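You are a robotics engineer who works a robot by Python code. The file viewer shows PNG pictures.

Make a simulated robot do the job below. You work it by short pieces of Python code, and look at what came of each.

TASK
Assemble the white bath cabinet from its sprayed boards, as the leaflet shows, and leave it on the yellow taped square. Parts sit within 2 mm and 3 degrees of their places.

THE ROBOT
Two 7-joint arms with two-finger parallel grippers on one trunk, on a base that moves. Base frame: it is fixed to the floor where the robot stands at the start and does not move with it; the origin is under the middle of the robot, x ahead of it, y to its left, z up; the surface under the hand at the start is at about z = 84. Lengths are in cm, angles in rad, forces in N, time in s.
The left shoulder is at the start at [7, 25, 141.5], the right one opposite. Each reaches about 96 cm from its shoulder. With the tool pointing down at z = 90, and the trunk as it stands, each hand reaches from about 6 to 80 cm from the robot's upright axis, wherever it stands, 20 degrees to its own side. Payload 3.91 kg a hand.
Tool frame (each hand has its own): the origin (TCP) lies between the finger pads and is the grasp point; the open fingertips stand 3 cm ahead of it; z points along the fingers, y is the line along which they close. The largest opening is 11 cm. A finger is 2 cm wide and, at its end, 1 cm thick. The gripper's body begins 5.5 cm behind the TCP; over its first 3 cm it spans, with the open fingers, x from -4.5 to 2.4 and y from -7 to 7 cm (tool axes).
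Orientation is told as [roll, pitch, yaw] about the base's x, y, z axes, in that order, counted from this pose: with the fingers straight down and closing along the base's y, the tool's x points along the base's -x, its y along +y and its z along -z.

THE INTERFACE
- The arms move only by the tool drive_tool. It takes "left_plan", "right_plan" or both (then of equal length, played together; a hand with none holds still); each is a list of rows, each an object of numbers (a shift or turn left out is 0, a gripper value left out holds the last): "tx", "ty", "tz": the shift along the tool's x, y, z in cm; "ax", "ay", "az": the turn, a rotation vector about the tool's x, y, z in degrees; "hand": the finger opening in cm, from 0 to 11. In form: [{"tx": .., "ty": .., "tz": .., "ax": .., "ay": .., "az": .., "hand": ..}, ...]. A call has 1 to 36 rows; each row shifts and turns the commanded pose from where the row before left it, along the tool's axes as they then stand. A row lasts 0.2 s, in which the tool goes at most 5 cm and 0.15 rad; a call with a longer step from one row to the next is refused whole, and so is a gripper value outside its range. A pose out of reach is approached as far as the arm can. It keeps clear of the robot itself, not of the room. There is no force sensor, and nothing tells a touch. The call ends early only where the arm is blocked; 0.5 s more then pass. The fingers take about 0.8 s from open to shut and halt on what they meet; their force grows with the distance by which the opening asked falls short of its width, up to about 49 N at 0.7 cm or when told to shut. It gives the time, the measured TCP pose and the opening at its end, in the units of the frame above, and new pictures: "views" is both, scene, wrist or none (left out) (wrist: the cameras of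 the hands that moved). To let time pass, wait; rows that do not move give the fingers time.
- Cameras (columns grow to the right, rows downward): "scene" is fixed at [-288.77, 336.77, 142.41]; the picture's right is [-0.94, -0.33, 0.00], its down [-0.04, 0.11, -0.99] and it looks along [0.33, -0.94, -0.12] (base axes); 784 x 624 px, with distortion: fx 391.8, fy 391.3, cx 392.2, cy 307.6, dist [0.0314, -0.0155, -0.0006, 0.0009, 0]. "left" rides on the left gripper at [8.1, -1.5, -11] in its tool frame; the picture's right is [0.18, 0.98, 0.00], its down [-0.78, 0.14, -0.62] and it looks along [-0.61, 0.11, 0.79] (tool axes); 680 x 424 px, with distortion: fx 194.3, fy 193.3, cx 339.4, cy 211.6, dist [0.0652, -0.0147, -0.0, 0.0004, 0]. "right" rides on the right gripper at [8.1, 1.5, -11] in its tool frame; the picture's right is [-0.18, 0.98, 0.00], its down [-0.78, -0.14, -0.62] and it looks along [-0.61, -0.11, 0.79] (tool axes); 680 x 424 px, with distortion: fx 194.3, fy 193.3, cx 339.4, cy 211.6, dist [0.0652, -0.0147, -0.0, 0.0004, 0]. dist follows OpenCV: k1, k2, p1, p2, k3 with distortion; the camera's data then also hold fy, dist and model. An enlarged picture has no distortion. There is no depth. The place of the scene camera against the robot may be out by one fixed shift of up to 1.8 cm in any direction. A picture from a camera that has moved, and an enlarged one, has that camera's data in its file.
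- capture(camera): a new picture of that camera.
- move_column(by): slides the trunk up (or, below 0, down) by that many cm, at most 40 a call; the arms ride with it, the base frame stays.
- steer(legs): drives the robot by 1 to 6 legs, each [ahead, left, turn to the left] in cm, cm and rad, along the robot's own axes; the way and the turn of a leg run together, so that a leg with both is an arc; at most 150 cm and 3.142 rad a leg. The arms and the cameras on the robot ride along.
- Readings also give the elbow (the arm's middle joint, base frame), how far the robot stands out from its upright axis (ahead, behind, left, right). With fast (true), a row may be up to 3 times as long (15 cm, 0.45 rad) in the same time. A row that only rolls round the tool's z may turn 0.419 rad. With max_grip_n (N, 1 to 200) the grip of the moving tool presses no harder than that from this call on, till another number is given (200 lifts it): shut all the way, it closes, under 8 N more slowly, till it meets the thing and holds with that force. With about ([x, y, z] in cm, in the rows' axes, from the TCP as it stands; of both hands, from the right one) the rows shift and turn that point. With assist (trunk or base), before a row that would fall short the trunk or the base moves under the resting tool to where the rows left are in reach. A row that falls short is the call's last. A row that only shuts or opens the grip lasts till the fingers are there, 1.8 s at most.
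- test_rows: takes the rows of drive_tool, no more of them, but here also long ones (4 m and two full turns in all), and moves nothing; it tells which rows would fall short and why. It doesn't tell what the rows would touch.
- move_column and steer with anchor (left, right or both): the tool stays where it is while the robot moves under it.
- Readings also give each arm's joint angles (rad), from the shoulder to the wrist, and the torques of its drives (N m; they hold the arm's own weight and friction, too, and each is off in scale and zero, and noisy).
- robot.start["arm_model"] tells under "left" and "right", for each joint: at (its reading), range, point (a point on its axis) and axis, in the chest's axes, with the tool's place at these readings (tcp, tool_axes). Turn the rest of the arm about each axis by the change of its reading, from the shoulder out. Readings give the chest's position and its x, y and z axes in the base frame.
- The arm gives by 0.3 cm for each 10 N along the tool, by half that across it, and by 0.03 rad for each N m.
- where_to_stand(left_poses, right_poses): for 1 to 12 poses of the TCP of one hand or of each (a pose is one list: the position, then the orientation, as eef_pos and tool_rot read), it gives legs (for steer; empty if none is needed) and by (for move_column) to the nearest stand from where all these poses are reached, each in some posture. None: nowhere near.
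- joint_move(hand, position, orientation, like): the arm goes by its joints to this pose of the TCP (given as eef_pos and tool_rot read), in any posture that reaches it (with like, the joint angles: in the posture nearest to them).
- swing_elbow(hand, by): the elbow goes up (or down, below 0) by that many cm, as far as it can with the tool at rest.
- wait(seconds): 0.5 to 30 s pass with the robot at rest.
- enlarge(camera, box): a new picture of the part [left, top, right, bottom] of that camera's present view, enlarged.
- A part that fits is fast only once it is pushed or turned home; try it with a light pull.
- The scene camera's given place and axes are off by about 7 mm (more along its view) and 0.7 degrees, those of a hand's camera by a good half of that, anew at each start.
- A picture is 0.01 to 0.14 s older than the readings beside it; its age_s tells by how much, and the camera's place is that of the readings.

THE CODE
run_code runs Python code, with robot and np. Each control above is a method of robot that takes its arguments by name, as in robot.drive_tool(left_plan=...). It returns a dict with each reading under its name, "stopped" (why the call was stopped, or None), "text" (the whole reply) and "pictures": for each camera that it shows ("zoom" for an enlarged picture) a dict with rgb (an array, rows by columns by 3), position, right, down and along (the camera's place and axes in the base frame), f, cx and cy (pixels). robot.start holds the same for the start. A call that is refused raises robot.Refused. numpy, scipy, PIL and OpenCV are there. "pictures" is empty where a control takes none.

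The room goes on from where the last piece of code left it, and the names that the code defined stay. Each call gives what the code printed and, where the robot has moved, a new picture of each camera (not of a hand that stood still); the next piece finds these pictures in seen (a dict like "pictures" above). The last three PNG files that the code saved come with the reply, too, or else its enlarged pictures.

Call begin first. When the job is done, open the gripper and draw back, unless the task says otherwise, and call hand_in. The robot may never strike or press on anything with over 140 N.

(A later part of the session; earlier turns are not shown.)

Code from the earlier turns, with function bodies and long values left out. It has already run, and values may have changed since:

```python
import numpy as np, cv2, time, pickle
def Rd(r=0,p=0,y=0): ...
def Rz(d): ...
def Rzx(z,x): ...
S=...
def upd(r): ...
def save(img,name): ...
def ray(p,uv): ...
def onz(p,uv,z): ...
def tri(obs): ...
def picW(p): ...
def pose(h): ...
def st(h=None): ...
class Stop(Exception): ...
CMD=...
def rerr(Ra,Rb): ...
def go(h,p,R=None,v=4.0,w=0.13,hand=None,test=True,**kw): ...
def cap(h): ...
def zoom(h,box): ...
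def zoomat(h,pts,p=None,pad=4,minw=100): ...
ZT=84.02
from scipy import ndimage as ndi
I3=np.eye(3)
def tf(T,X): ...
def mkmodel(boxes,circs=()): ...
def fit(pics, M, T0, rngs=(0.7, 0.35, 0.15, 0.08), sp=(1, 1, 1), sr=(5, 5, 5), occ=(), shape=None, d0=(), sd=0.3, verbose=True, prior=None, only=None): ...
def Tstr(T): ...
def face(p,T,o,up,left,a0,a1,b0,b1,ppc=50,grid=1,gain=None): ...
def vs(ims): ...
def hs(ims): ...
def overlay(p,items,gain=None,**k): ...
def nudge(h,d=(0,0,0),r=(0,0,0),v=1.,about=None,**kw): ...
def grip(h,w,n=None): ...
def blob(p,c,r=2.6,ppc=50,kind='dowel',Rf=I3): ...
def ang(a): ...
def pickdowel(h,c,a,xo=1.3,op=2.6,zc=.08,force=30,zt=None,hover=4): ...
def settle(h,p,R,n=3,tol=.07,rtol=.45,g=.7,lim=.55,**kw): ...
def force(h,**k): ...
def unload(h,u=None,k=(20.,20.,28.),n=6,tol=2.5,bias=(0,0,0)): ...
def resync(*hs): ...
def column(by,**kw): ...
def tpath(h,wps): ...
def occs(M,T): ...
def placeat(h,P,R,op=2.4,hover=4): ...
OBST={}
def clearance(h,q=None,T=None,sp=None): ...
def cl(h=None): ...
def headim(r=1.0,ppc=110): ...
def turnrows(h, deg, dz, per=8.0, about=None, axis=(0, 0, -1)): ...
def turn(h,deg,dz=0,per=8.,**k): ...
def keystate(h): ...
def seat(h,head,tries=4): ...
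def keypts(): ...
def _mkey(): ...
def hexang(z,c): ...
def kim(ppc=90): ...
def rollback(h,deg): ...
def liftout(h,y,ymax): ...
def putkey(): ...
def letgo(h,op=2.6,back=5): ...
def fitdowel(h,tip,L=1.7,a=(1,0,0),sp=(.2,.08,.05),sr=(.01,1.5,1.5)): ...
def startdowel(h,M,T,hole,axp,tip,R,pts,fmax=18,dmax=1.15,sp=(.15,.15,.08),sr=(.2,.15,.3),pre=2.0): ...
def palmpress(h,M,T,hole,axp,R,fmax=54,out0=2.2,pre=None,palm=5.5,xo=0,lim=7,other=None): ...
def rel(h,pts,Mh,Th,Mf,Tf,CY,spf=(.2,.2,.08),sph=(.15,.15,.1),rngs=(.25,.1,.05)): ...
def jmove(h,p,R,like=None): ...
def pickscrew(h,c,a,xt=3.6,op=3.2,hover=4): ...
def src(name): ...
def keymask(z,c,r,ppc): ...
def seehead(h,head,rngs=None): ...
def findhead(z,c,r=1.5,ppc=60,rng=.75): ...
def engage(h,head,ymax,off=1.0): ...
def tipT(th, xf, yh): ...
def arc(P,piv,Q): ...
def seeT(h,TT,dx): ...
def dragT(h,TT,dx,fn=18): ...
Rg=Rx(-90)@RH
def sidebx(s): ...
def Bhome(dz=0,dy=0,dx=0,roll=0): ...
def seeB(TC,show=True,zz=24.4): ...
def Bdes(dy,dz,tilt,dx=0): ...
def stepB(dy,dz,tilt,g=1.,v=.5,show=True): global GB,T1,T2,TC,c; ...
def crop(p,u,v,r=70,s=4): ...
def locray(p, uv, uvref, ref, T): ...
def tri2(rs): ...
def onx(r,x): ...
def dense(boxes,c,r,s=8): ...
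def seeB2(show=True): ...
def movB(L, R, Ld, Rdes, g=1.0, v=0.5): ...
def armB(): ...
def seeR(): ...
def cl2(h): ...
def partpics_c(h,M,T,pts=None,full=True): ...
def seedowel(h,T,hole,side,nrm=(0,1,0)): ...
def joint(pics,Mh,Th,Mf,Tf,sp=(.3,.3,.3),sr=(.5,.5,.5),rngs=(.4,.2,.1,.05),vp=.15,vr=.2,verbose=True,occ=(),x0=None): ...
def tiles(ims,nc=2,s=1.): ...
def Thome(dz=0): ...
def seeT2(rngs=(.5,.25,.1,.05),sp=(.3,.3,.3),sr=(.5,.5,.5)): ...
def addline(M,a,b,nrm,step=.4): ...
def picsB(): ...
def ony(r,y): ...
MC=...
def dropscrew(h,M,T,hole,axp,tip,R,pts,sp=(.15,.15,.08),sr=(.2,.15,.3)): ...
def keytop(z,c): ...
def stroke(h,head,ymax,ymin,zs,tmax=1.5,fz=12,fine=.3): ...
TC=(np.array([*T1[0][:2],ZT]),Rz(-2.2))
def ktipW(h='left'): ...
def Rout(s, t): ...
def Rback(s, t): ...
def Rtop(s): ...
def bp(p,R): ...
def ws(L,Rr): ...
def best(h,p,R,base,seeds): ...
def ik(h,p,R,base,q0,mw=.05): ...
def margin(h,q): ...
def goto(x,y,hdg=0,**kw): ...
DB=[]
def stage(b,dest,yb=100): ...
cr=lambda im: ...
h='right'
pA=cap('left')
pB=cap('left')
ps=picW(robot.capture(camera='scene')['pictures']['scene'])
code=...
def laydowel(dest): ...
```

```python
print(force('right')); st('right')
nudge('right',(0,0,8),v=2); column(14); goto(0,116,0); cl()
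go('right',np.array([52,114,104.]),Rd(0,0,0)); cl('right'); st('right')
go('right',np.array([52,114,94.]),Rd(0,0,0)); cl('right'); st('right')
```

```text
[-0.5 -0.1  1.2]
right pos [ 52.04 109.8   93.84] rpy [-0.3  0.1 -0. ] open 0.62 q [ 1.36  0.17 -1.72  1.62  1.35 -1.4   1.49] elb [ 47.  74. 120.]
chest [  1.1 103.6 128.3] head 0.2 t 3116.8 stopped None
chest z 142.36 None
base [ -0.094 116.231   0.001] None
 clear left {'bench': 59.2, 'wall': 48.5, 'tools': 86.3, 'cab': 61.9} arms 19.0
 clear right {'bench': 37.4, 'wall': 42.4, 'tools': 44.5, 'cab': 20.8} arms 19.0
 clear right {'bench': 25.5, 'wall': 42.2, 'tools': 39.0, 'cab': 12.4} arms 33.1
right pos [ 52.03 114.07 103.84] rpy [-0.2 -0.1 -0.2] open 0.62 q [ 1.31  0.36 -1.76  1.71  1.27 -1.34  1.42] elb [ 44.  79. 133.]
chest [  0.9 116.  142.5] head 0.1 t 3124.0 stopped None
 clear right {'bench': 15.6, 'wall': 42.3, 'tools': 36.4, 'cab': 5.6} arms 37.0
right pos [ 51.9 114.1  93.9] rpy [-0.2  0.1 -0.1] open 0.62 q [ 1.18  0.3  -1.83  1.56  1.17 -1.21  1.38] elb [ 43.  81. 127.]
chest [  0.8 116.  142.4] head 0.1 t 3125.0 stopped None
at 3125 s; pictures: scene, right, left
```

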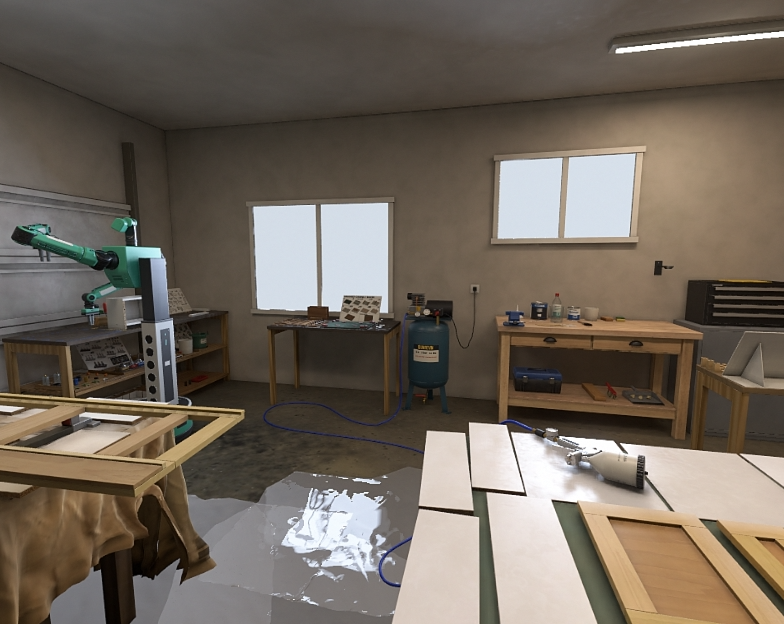

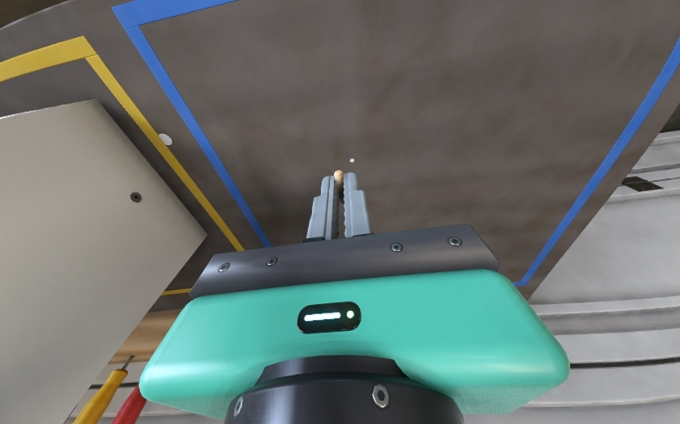

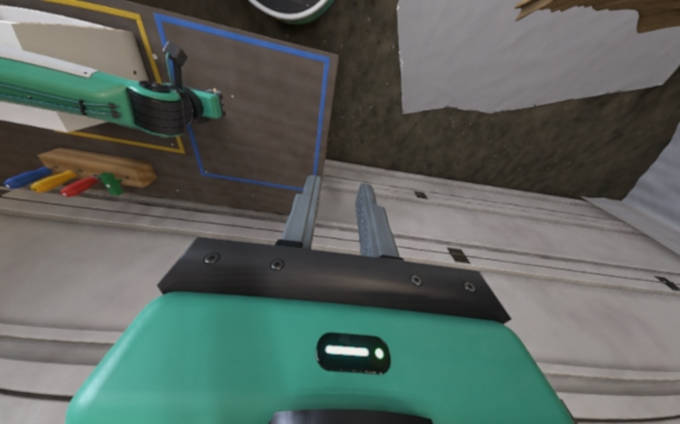

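```python
nudge('right',(0,0,6),v=2)
goto(0,127,0)
r=upd(robot.swing_elbow(hand='right',by=6)); resync(); cl(); st('right')
go('right',np.array([50,121,93.]),Rd(0,0,0)); cl('right')
if clearance('right')['cab']>7.5:
    h='right'; dest=(50,121)
    placeat(h,np.array([dest[0],dest[1],ZT+3.07]),Rd(0,0,0),op=2.6); cl(h)
    c=np.array([*dest,ZT+.4]); z=zoomat(h,[c]); bb,im=blob(z,c,r=2.6); print('lies',bb['c'].round(2),ang(bb['a'])); SD=[bb]; save(im,'a.png')
    go(h,np.array([dest[0],dest[1],112.]))
```

```text
base [ -0.081 127.078   0.001] None
 clear left {'bench': 59.2, 'wall': 48.4, 'tools': 94.2, 'cab': 69.9} arms 35.9
 clear right {'bench': 21.7, 'wall': 42.2, 'tools': 44.0, 'cab': 16.1} arms 35.9
right pos [ 52.   125.    99.89] rpy [ 0.  -0.1 -0.3] open 0.62 q [ 1.42  0.29 -2.    1.66  1.36 -1.11  1.46] elb [ 46.  92. 136.]
chest [  0.9 127.1 142.4] head 0.0 t 3128.8 stopped None
 clear right {'bench': 14.7, 'wall': 44.1, 'tools': 41.0, 'cab': 10.5} arms 37.0
 clear right {'bench': 12.7, 'wall': 44.1, 'tools': 40.2, 'cab': 9.2} arms 37.0
lies [ 50.06 121.06  84.42] 179.842594389907
at 3137 s; pictures: scene, right, left, a.png
```

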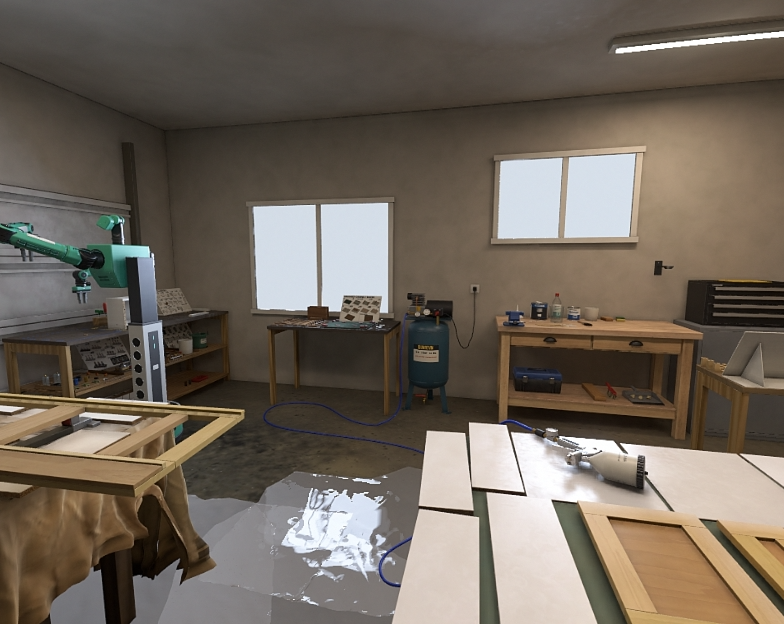

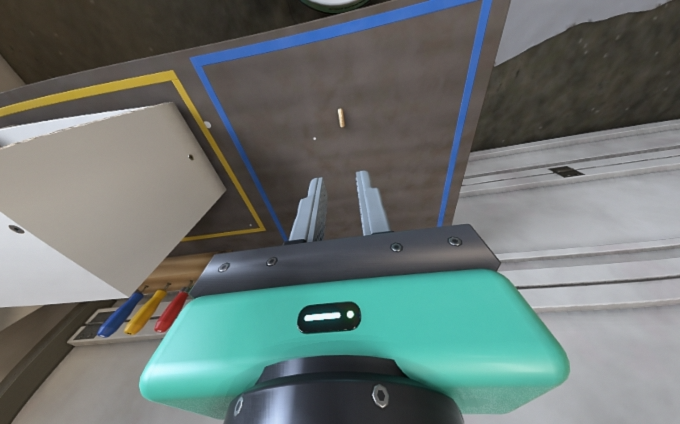

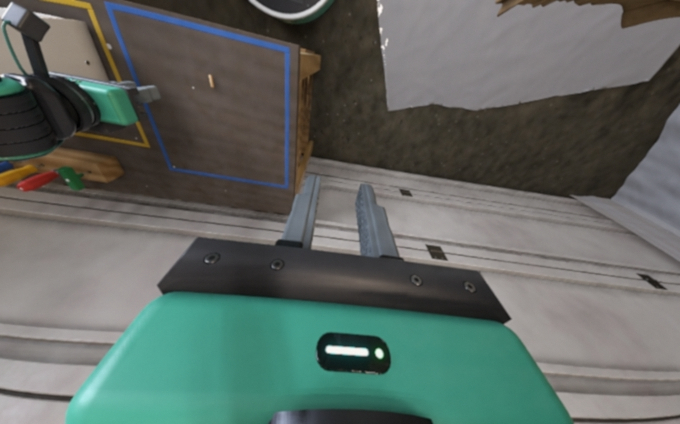

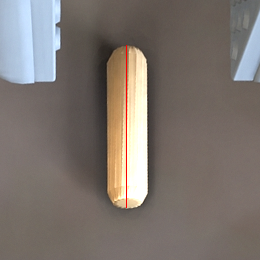

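```python
h='right'
go(h,np.array([50,115,134.])); go(h,np.array([50,97,134.])); cl()
goto(0,60,0); goto(3,43,20); cl()
column(-10); cl()
b=DB[1]; a=b['a']*(-1 if b['a'][0]>0 else 1)
go(h,np.array([62,5,112.]),Rd(0,0,0)); cl(h)
go(h,b['c']+[-2,0,10],Rzx([0,0,-1],a)); cl(h)
o=pickdowel(h,b['c'],a,xo=0,force=30,zc=.05); cl(h)
if not .5<o<.85: raise Stop('no dowel')
go(h,CMD[h][0]+[-5,4,10]); go(h,np.array([56,22,120.]),Rd(0,0,0)); cl(h)
save(pickdowel.im,'a.png')
```

```text
clear left {'bench': 59.8, 'wall': 48.5, 'tools': 94.1, 'cab': 70.1} arms 37.0
 clear right {'bench': 55.7, 'wall': 44.4, 'tools': 49.7, 'cab': 29.7} arms 37.0
base [-0.044 59.06  -0.002] None
base [ 3.143 42.922 -0.001] None
base [ 3.206 42.93   0.347] None
 clear left {'bench': 62.5, 'wall': 57.3, 'tools': 63.2, 'cab': 40.1} arms 37.0
 clear right {'bench': 55.2, 'wall': 28.8, 'tools': 45.9, 'cab': 36.8} arms 37.0
chest z 132.82 None
 clear left {'bench': 54.1, 'wall': 57.5, 'tools': 56.3, 'cab': 30.1} arms 37.0
 clear right {'bench': 45.4, 'wall': 28.7, 'tools': 38.8, 'cab': 29.4} arms 37.0
 clear right {'bench': 33.7, 'wall': 16.2, 'tools': 50.9, 'cab': 44.4} arms 37.0
 clear right {'bench': 15.9, 'wall': 17.9, 'tools': 61.8, 'cab': 44.6} arms 37.0
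dowel [ 71.736 -11.895  84.42 ] 154.9 L 3.28 D 0.76 | in tool [-0.095  0.053  2.6  ] [1.    0.007 0.002] z 87.02
opening 0.6
 clear right {'bench': 10.2, 'wall': 18.8, 'tools': 61.1, 'cab': 44.5} arms 37.0
 clear right {'bench': 41.9, 'wall': 20.9, 'tools': 43.1, 'cab': 35.3} arms 37.0
at 3166 s; pictures: scene, right, left, a.png
```

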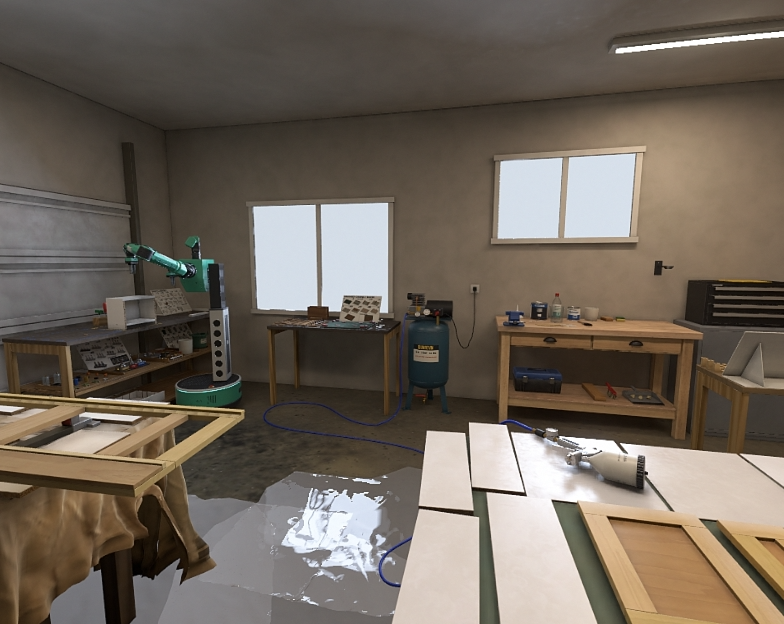

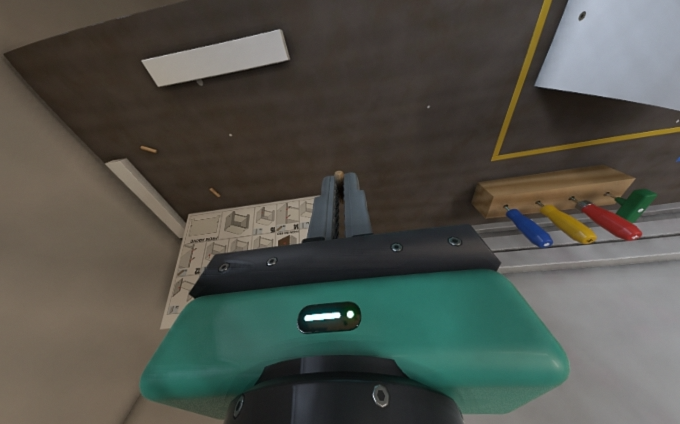

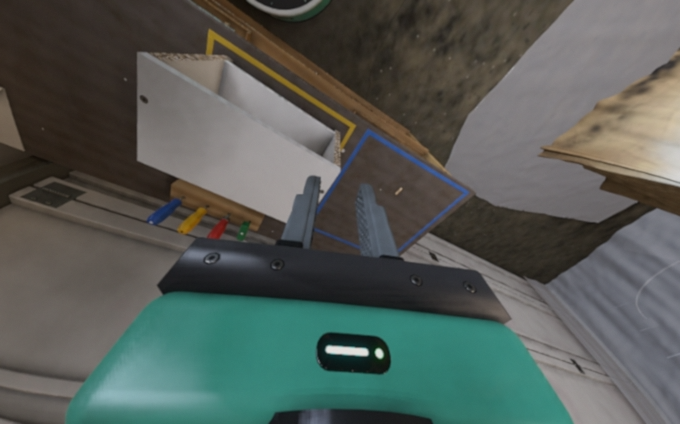

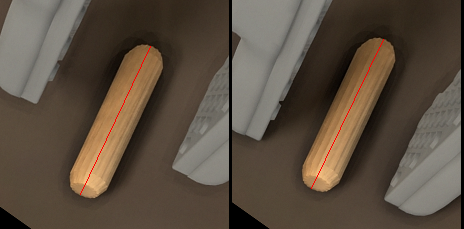

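```python
h='right'
column(10); goto(0,50,0); goto(0,128,0); cl()
go(h,np.array([50,127,124.]),Rd(0,0,0)); cl()
go(h,np.array([50,127,102.]),Rd(0,0,0)); cl(h); st(h)
go(h,np.array([50,127,94.]),Rd(0,0,0)); cl(h)
if clearance('right')['cab']>7.5:
    dest=(50,127)
    placeat(h,np.array([dest[0],dest[1],ZT+3.05]),Rd(0,0,0),op=2.6); cl(h)
    c=np.array([*dest,ZT+.4]); z=zoomat(h,[c]); bb,im=blob(z,c,r=2.6); print('lies',bb['c'].round(2),ang(bb['a'])); SD.append(bb); save(im,'a.png')
    go(h,np.array([dest[0],dest[1],112.])); go(h,np.array([48,105,128.])); cl()
```

```text
chest z 143.85 None
base [-0.275 50.537  0.346] None
base [-0.164 50.301 -0.003] None
base [  0.193 126.301  -0.008] None
 clear left {'bench': 60.3, 'wall': 47.7, 'tools': 93.1, 'cab': 69.7} arms 37.0
 clear right {'bench': 51.7, 'wall': 50.2, 'tools': 50.3, 'cab': 25.7} arms 37.0
 clear left {'bench': 60.3, 'wall': 47.7, 'tools': 92.9, 'cab': 69.5} arms 19.2
 clear right {'bench': 45.8, 'wall': 44.1, 'tools': 50.8, 'cab': 28.2} arms 19.2
 clear right {'bench': 23.6, 'wall': 44.4, 'tools': 43.7, 'cab': 14.4} arms 32.5
right pos [ 49.76 126.44 101.86] rpy [-0.2  0.1 -0.2] open 0.6 q [ 1.29  0.28 -1.84  1.7   1.25 -1.27  1.5 ] elb [ 45.  91. 133.]
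chest [  1.3 126.2 143.9] head -0.5 t 3180.2 stopped None
 clear right {'bench': 15.8, 'wall': 44.3, 'tools': 41.7, 'cab': 10.3} arms 37.0
 clear right {'bench': 12.8, 'wall': 44.2, 'tools': 41.4, 'cab': 9.1} arms 37.0
lies [ 50.18 126.9   84.42] 179.5086245998024
 clear left {'bench': 60.7, 'wall': 47.7, 'tools': 92.9, 'cab': 69.7} arms 37.0
 clear right {'bench': 49.6, 'wall': 46.5, 'tools': 49.9, 'cab': 24.4} arms 37.0
at 3191 s; pictures: scene, right, left, a.png
```

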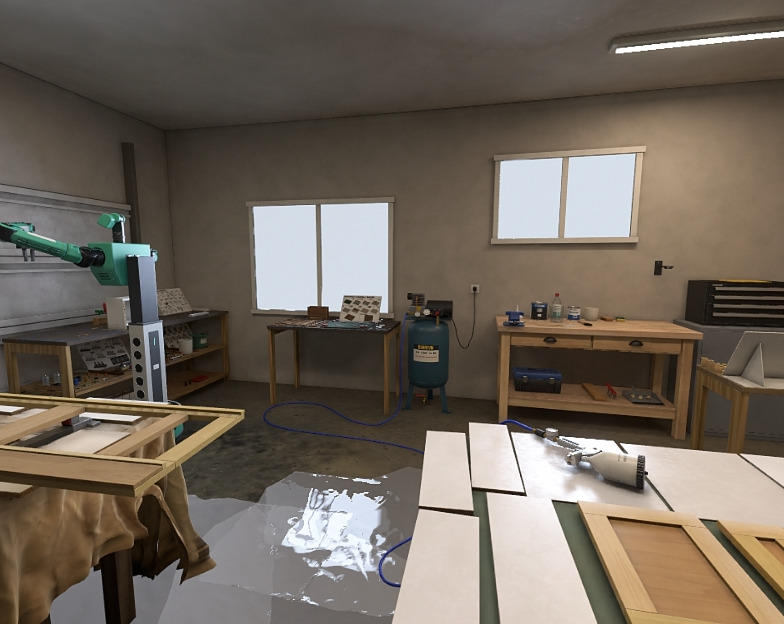

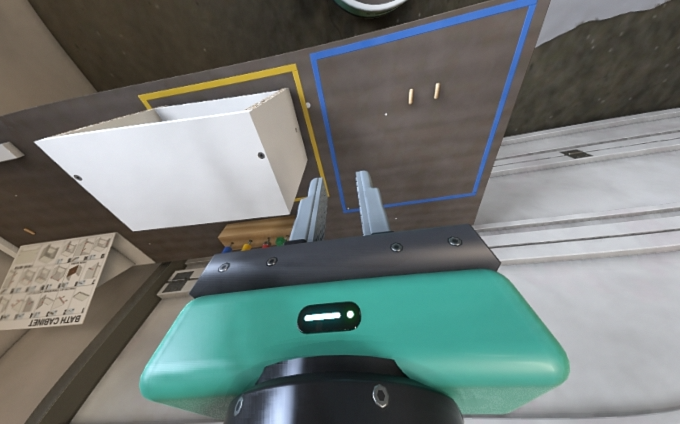

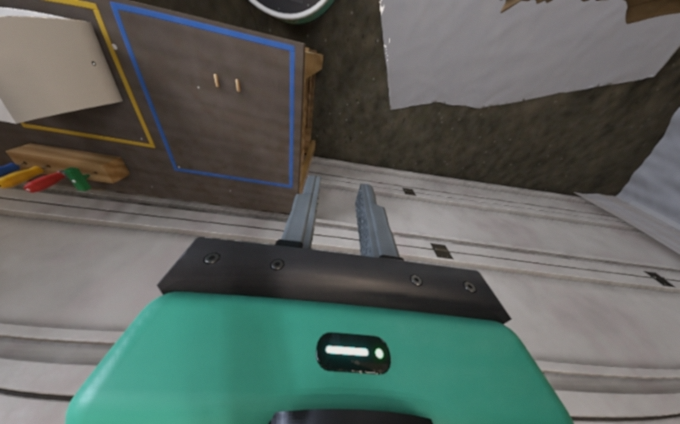

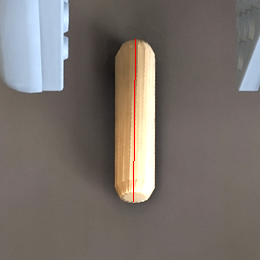

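```python
goto(-17,97,-20); cl()
column(-22); cl(); st()
p0=CMD['right'][0]
print(tpath('right',[(np.array([27,72,108.]),Rd(0,-45,-20)),(np.array([30,76,108.]),Rzx([1,0,0],[0,-.7,-.7])),(np.array([32,78,109.]),Rg)]))
```

```text
base [-16.993  96.704  -0.005] None
base [-16.705  97.017  -0.348] None
 clear left {'bench': 65.0, 'wall': 56.0, 'tools': 70.7, 'cab': 41.9} arms 37.0
 clear right {'bench': 51.0, 'wall': 65.8, 'tools': 64.2, 'cab': 28.8} arms 37.0
chest z 122.48 None
 clear left {'bench': 43.9, 'wall': 56.2, 'tools': 57.3, 'cab': 22.0} arms 37.0
 clear right {'bench': 30.2, 'wall': 65.8, 'tools': 57.4, 'cab': 16.0} arms 37.0
left pos [ 37.17 110.94 122.29] rpy [  0.1  -0.1 -19.9] open 2.99 q [ 2.38  1.09 -2.    2.06  2.03 -1.68  0.92] elb [ 24. 145. 137.]
right pos [ 20.71  60.92 105.94] rpy [ -0.3   0.  -19.5] open 2.61 q [ 1.67  0.92 -1.61  2.16  1.64 -1.57  1.24] elb [ -4.  33. 125.]
chest [-16.1  96.6 122.5] head -19.9 t 3198.4 stopped None
every row is in reach
at 3198 s; pictures: scene, right, left
```

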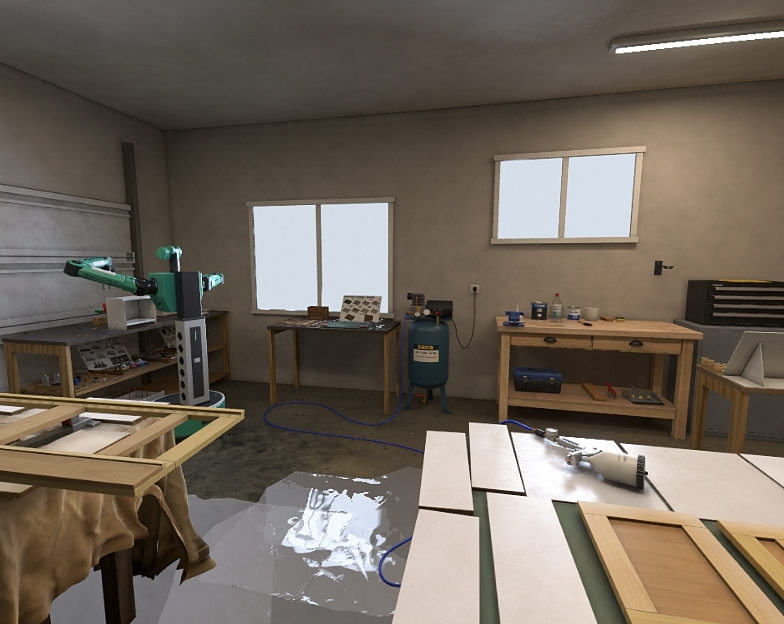

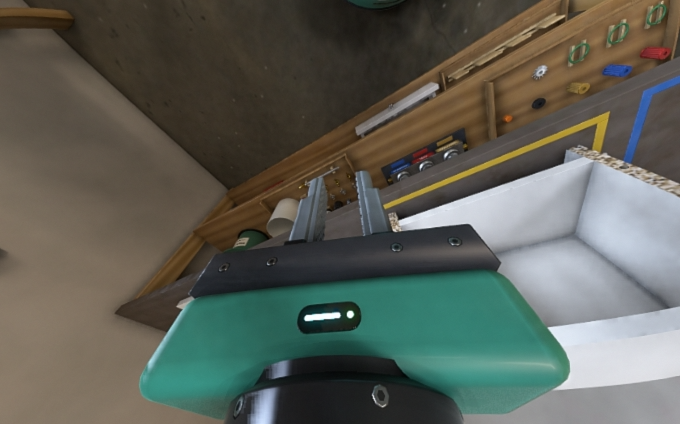

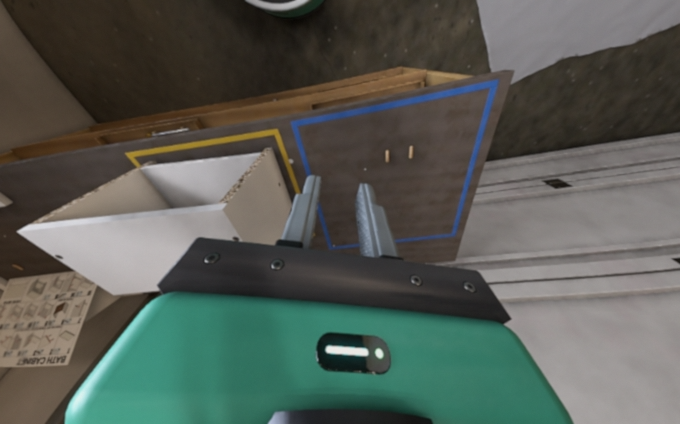

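```python
h='right'
go(h,np.array([27,72,108.]),Rd(0,-45,-20)); cl(h)
go(h,np.array([29,76,108.]),Rzx([1,0,0],[0,-.7,-.7])); cl(h)
go(h,np.array([30,80,104.]),Rg,hand=5); cl(h); st(h)
p=cap(h)
T=fit([p],MC,TC,rngs=(.8,.4,.2,.1),sp=(.5,.5,.2),sr=(.2,.2,1)); print(Tstr(T))
save(overlay(p,[(MC,T)],s=2),'a.png')
```

```text
clear right {'bench': 30.2, 'wall': 71.7, 'tools': 56.0, 'cab': 16.0} arms 28.2
 clear right {'bench': 23.6, 'wall': 75.8, 'tools': 57.8, 'cab': 19.2} arms 32.5
 clear right {'bench': 19.2, 'wall': 74.8, 'tools': 56.5, 'cab': 18.5} arms 29.4
right pos [ 30.1   79.8  103.89] rpy [-90.2  -0.2  89.8] open 5.03 q [ 1.5   0.36 -2.15  2.28 -0.44 -1.69  0.4 ] elb [ 13.  46. 119.]
chest [-15.9  96.8 123.2] head -19.9 t 3205.7 stopped None
fit shift [-0.    0.   -0.11] rot [0.02 0.42 0.1 ] sd [0.018 0.025 0.011] [0.06 0.1  0.15] n 413 med 0.030 inl 0.82 
[42.42 76.61 83.98] [ 0.01  0.42 -2.1 ]
at 3206 s; pictures: scene, right, a.png
```

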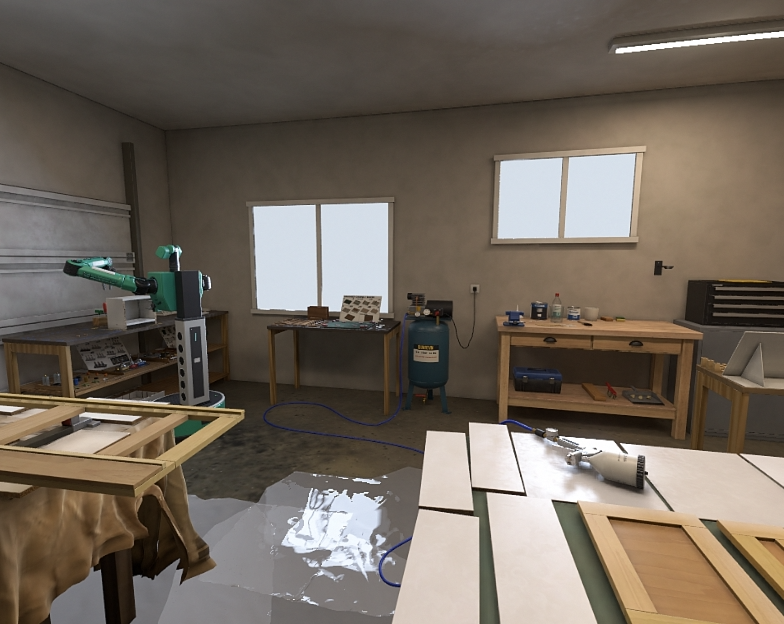

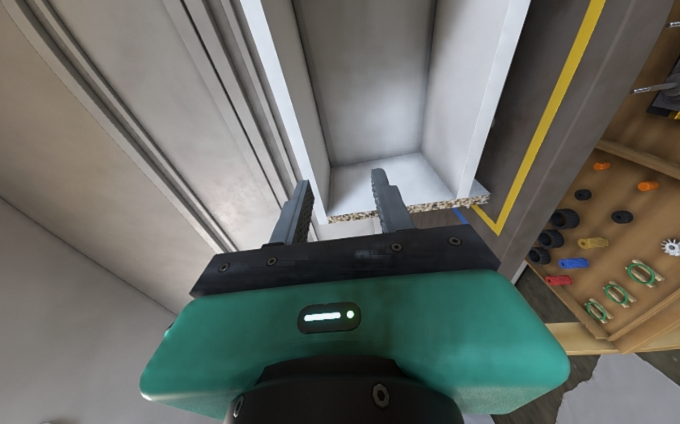

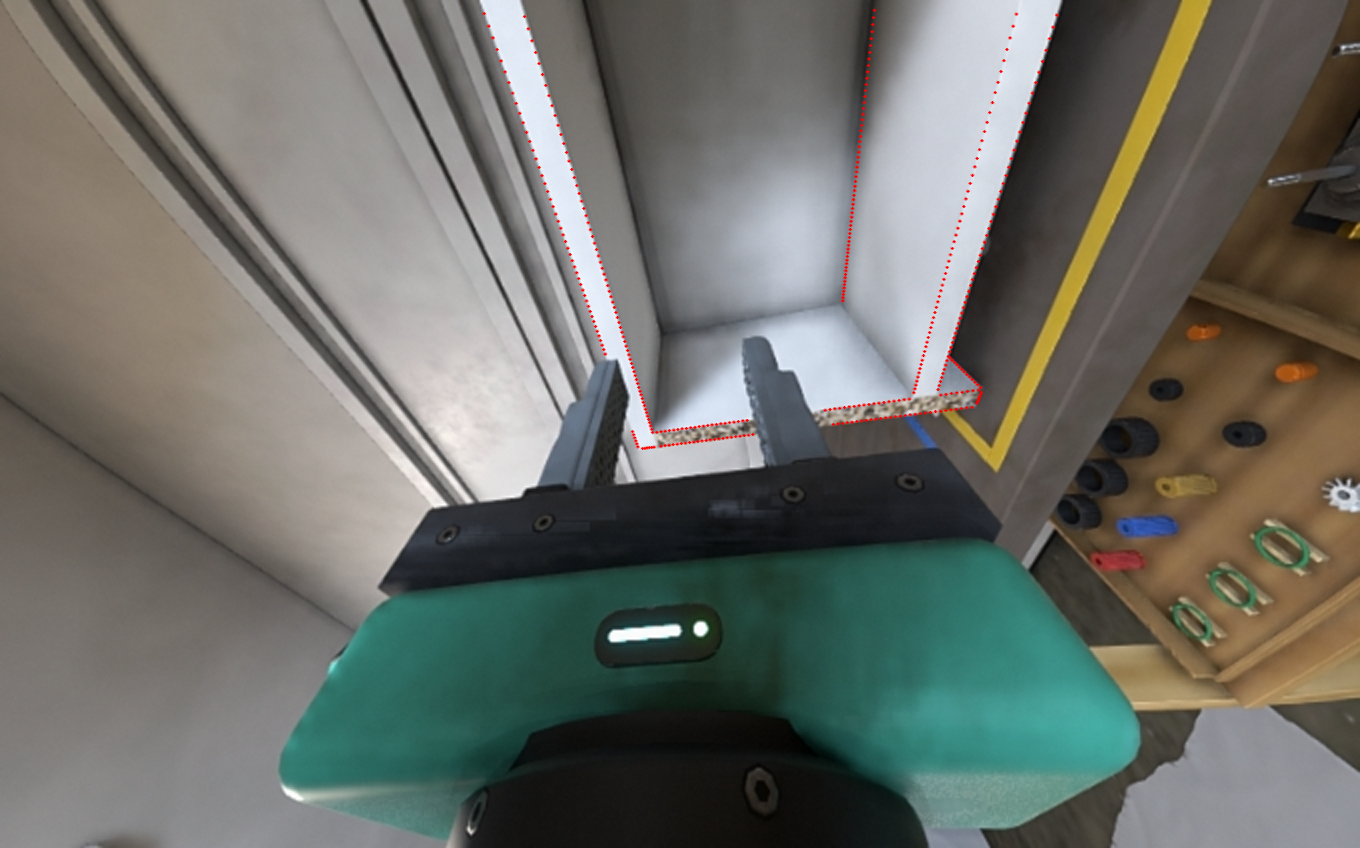

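```python
h='right'; TC=(T[0]*[1,1,0]+[0,0,ZT],Rz(-2.1)); OBST['cab']=occs(MC,TC)
ims=[]; HP={}
for s in(1,-1):
  for zc in(7.5,17):
    go(h,tf(TC,[-5.5,s*15.2+5.5,max(zc,10.5)+1.5]),TC[1]@Rg,hand=0); cl(h)
    p=cap(h); z=zoomat(h,tf(TC,[[0,s*15.2,zc-3],[0,s*15.2,zc+3]]))
    T=fit([p,z],MC,TC,rngs=(.5,.25,.1,.06),sp=(.3,.3,.3),sr=(.5,.5,1)); HP[s,zc]=(z,T)
    ims.append(face(z,T,[0,s*15.2,zc],[0,0,1],[0,1,0],-2.5,2.5,-1.5,1.5,ppc=100,grid=.5))
save(hs(ims),'a.png')
```

```text
clear right {'bench': 8.0, 'wall': 66.9, 'tools': 50.8, 'cab': 11.7} arms 25.2
fit shift [-0.03  0.06 -0.02] rot [-0.08  0.4  -0.11] sd [0.039 0.027 0.014] [0.04 0.14 0.18] n 273 med 0.015 inl 0.91 
 clear right {'bench': 13.5, 'wall': 67.1, 'tools': 51.4, 'cab': 11.9} arms 19.0
fit shift [0.02 0.09 0.14] rot [-0.15  0.1   0.  ] sd [0.08  0.05  0.013] [0.04 0.23 0.33] n 247 med 0.010 inl 0.91 
 clear right {'bench': 9.0, 'wall': 68.1, 'tools': 49.9, 'cab': 11.5} arms 37.0
fit shift [ 0.04  0.06 -0.05] rot [ 0.1   0.18 -0.03] sd [0.014 0.005 0.007] [0.02 0.06 0.03] n 586 med 0.014 inl 0.89 
 clear right {'bench': 13.8, 'wall': 68.1, 'tools': 50.2, 'cab': 11.3} arms 37.0
fit shift [0.17 0.03 0.13] rot [-0.01  0.35  0.04] sd [0.013 0.004 0.01 ] [0.02 0.1  0.02] n 584 med 0.022 inl 0.91
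at 3211 s; pictures: scene, right, a.png
```

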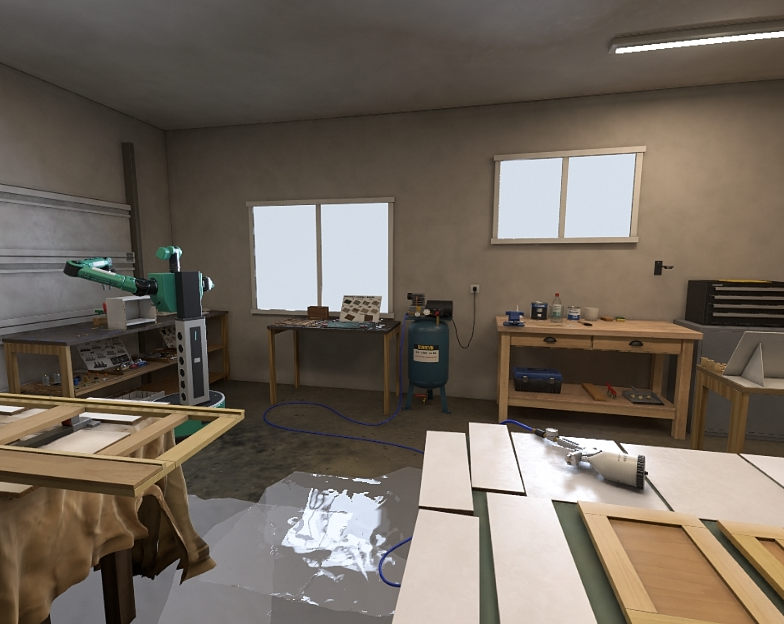

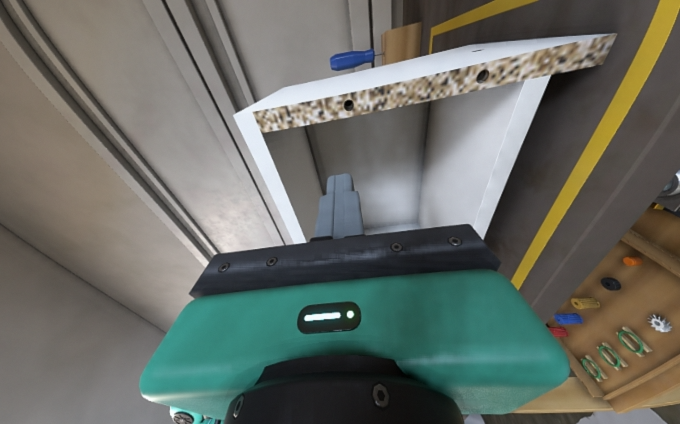

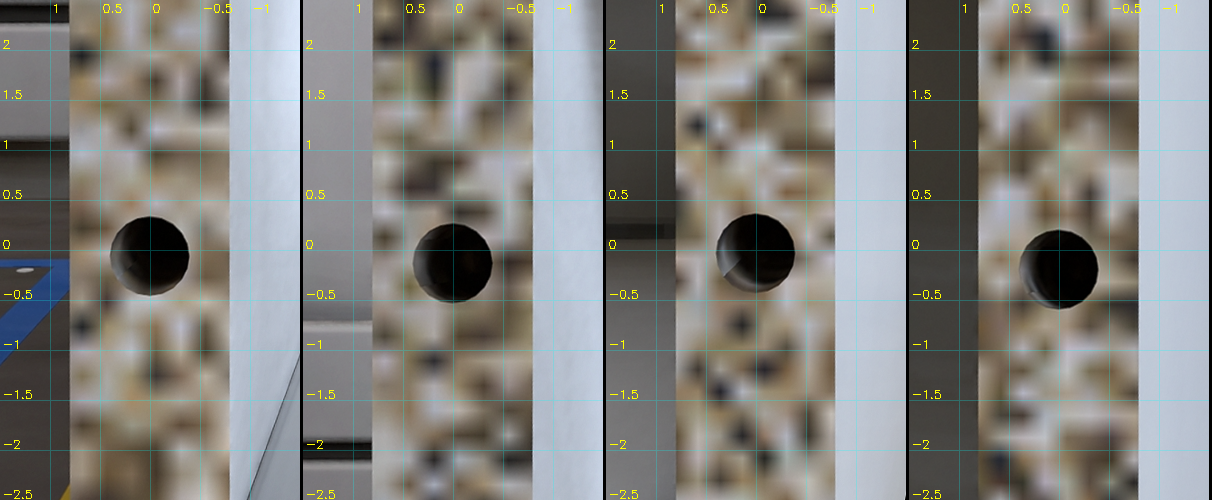

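```python
from scipy.optimize import least_squares
def holefit(im,ppc,r=.395):
    g=cv2.GaussianBlur(im.astype(np.float32).mean(2),(0,0),1.2); H,W=g.shape; best=None
    yy,xx=np.mgrid[:H,:W]; th=np.linspace(0,2*np.pi,90,endpoint=False)
    def sc(c):
        f=lambda rr: ndi.map_coordinates(g,[c[0]+rr*ppc*np.sin(th),c[1]+rr*ppc*np.cos(th)],order=1)
        return np.log((f(r+.025)+8)/(f(r-.025)+8)).mean()
    cs=[(y,x) for y in np.arange(H/2-.35*ppc,H/2+.35*ppc,1) for x in np.arange(W/2-.2*ppc,W/2+.2*ppc,1)]
    c=max(cs,key=sc); return (H/2-.5-c[0])/ppc,(W/2-.5-c[1])/ppc
out=[]
for s in(-1,1):
    go(h,tf(TC,[-8.5,s*15.2+6.5,13.5]),TC[1]@Rg); cl(h)
    p=cap(h); zs=[zoomat(h,tf(TC,[[0,s*15.2,zc-2.6],[0,s*15.2,zc+2.6]])) for zc in(2.3,7.5,16.9,24.4)]
    T=fit([p]+zs,MC,TC,rngs=(.5,.25,.1,.06),sp=(.3,.3,.3),sr=(.5,.5,1)); row=[]
    for z,zc in zip(zs,(0,7.5,16.9,24.4)):
        im=face(z,T,[0,s*15.2,zc],[0,0,1],[0,1,0],-1,1,-1,1,ppc=100,grid=0)
        if zc in(7.5,16.9): print(s,zc,np.round(holefit(im,100),3))
        row.append(face(z,T,[0,s*15.2,zc],[0,0,1],[0,1,0],-1,2,-1.2,1.2,ppc=120,grid=.4))
    out.append(hs(row))
save(vs(out),'a.png')
```

```text
clear right {'bench': 12.3, 'wall': 70.7, 'tools': 52.9, 'cab': 14.7} arms 37.0
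fit shift [-0.04  0.12 -0.  ] rot [0.09 0.14 0.12] sd [0.008 0.001 0.004] [0.01 0.05 0.01] n 986 med 0.014 inl 0.93 
-1 7.5 [-0.025  0.005]
-1 16.9 [-0.005  0.005]
 clear right {'bench': 11.4, 'wall': 70.1, 'tools': 54.2, 'cab': 15.1} arms 23.3
fit shift [0.09 0.09 0.02] rot [-0.05  0.09  0.08] sd [0.019 0.011 0.006] [0.01 0.06 0.07] n 424 med 0.005 inl 0.90 
1 7.5 [-0.025  0.005]
1 16.9 [-0.005  0.005]
at 3215 s; pictures: scene, right, a.png
```

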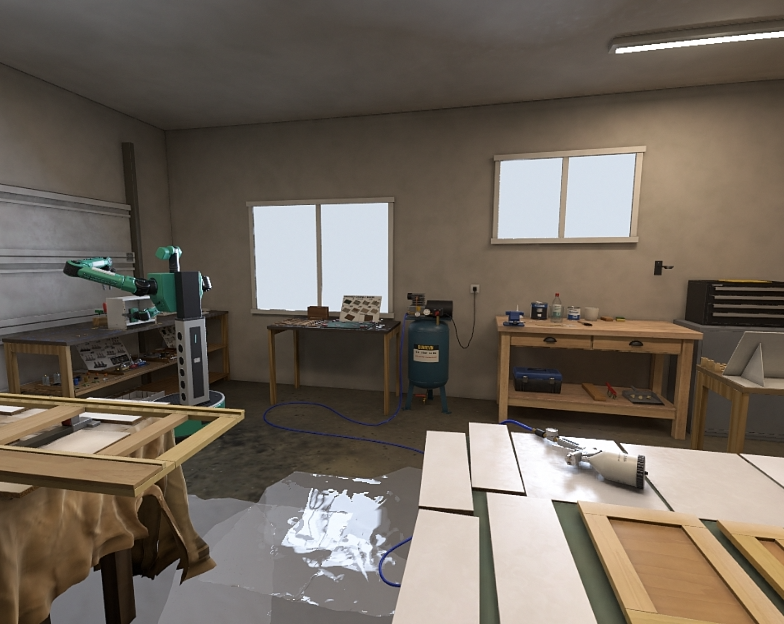

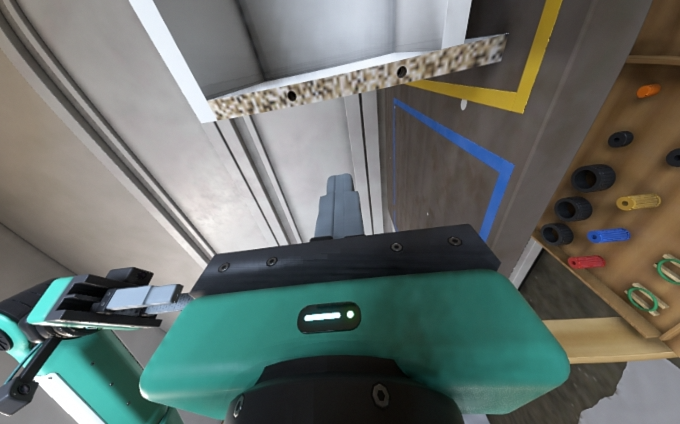

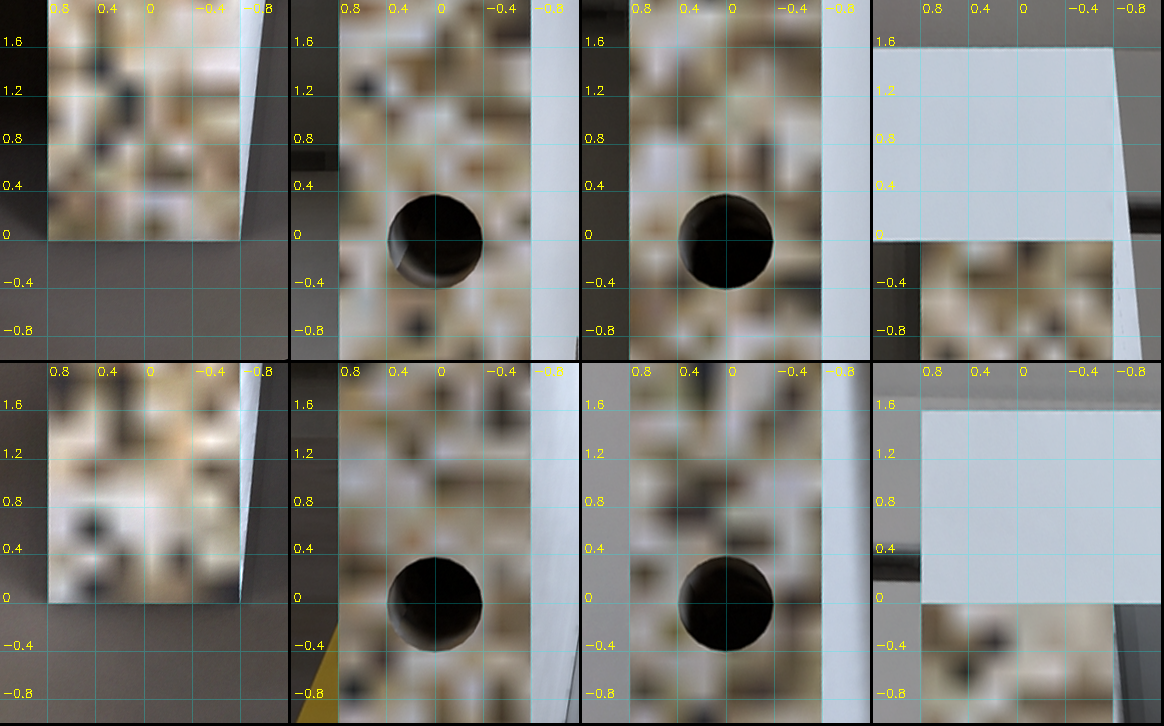

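```python
ZH=(7.5,16.9)
MC2=mkmodel(MC['boxes'],list(MC['circs'])+[([0,s*15.2,z],[-1,0,0],.395) for s in(1,-1) for z in ZH])
code='''
def level(T): 
    y=np.degrees(np.arctan2(T[1][1,0],T[1][0,0])); return (np.array([T[0][0],T[0][1],ZT]),Rz(y))
def griptop(h,T,y,R,xt=0.,dz=-.05):
    Rw=T[1]@R; go(h,tf(T,[-6,y,25.2]),Rw,hand=4.5); cl(h)
    p=cap(h); T=fit([p],MC,T,rngs=(.5,.25,.1,.06),sp=(.3,.3,.3),sr=(.3,.3,1)); griptop.im=overlay(p,[(MC,T)])
    if fit.last['inl']<.6: raise Stop('fit')
    P=tf(T,[xt,y,25.2+dz]); go(h,P,Rw,v=1.5); settle(h,P,Rw,n=2,v=1); F0=force(h)
    o=grip(h,0,200); F=force(h); print('top grip',o,F0,F); griptop.F0=F0; return T
'''
open('lib46.py','w').write(code); exec(code)
TC=(TC[0]+[0.03,.08,0],TC[1])
go(h,tf(TC,[-9,8,22]),TC[1]@Rg)
T=griptop(h,TC,0,Rg,xt=.5)
save(griptop.im,'a.png')
```

```text
clear right {'bench': 19.9, 'wall': 68.1, 'tools': 50.1, 'cab': 11.7} arms 26.6
fit shift [ 0.02 -0.1  -0.06] rot [-0.15  0.29 -0.03] sd [0.018 0.063 0.015] [0.1  0.07 0.12] n 283 med 0.026 inl 0.83 
top grip 1.59 [-1.  -0.8 -0.1] [-0.8 -0.1 -4.2]
at 3222 s; pictures: scene, right, a.png
```

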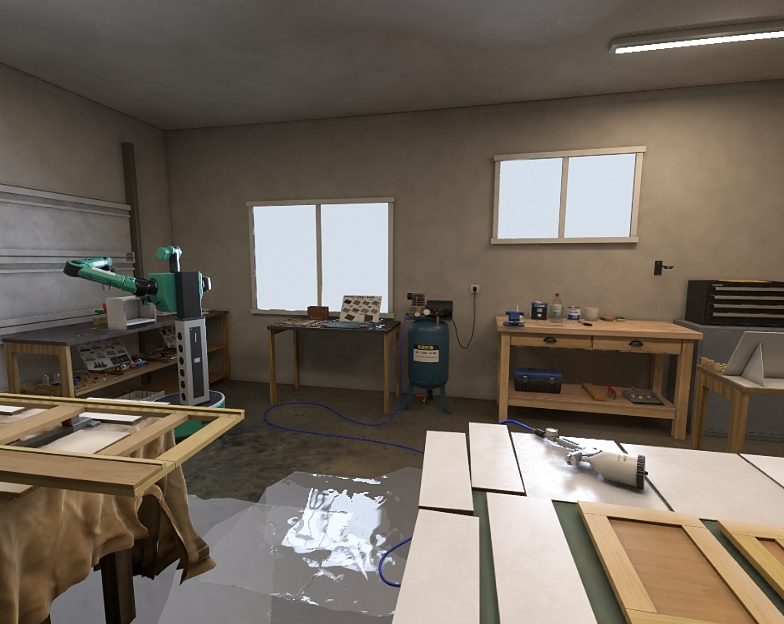

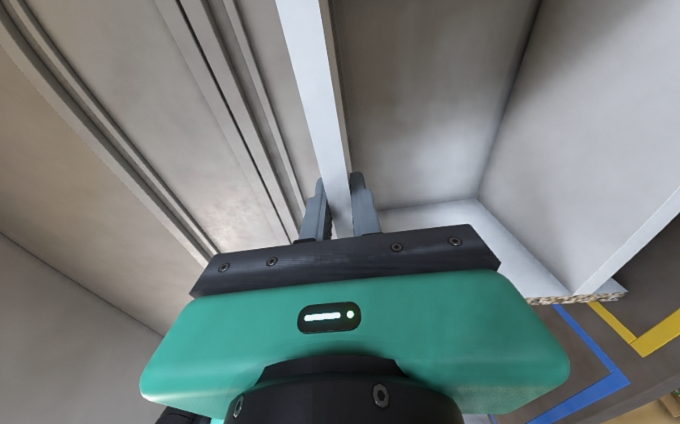

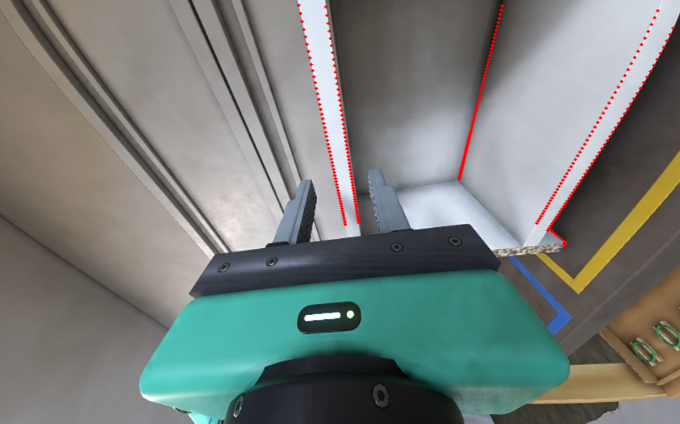

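```python
for i in range(7):
    nudge(h,(0.93,0.01,0),(0,0,.3),v=.5)
    P,R=pose(h); print(P.round(2),force(h),np.degrees(rerr(R,Rg)).round(2))
    F=force(h)
    if np.linalg.norm(F)>25: break
print(unload(h,[1,0,0]))
grip(h,4.5); nudge(h,(-8,0,0),v=2)
p=cap(h); T=fit([p],MC,(np.array([48.9,76.7,ZT]),I3),rngs=(1,.5,.25,.1,.06),sp=(.5,.5,.3),sr=(.3,.3,2)); print(Tstr(T))
save(overlay(p,[(MC,T)],s=2),'a.png')
```

```text
[ 43.69  76.57 109.26] [ 7.   0.9 -4.3] [-0.06 -0.07 -1.48]
[ 44.49  76.75 109.27] [ 6.7  1.8 -2.5] [-0.06 -0.01 -1.65]
[ 45.4   76.72 109.26] [ 7.7  2.4 -2.8] [-0.   -0.01 -1.19]
[ 46.41  76.78 109.13] [ 8.5  1.2 -5.4] [-0.   -0.01 -1.13]
[ 47.32  76.77 109.09] [ 6.1  1.  -3.8] [-0.   -0.01 -0.62]
[ 48.26  76.74 109.2 ] [ 3.2  0.9 -2.5] [ 0.06 -0.07  0.07]
[ 49.16  76.93 109.25] [ 7.1  0.6 -3.1] [ 0.06 -0.01 -0.16]
[ 0.7  1.2 -3. ]
fit shift [-0.25  0.04 -0.05] rot [ 0.08  0.39 -0.05] sd [0.017 0.058 0.015] [0.09 0.09 0.12] n 297 med 0.026 inl 0.81 
[48.57 76.77 84.03] [ 0.08  0.39 -0.05]
at 3231 s; pictures: scene, right, a.png
```

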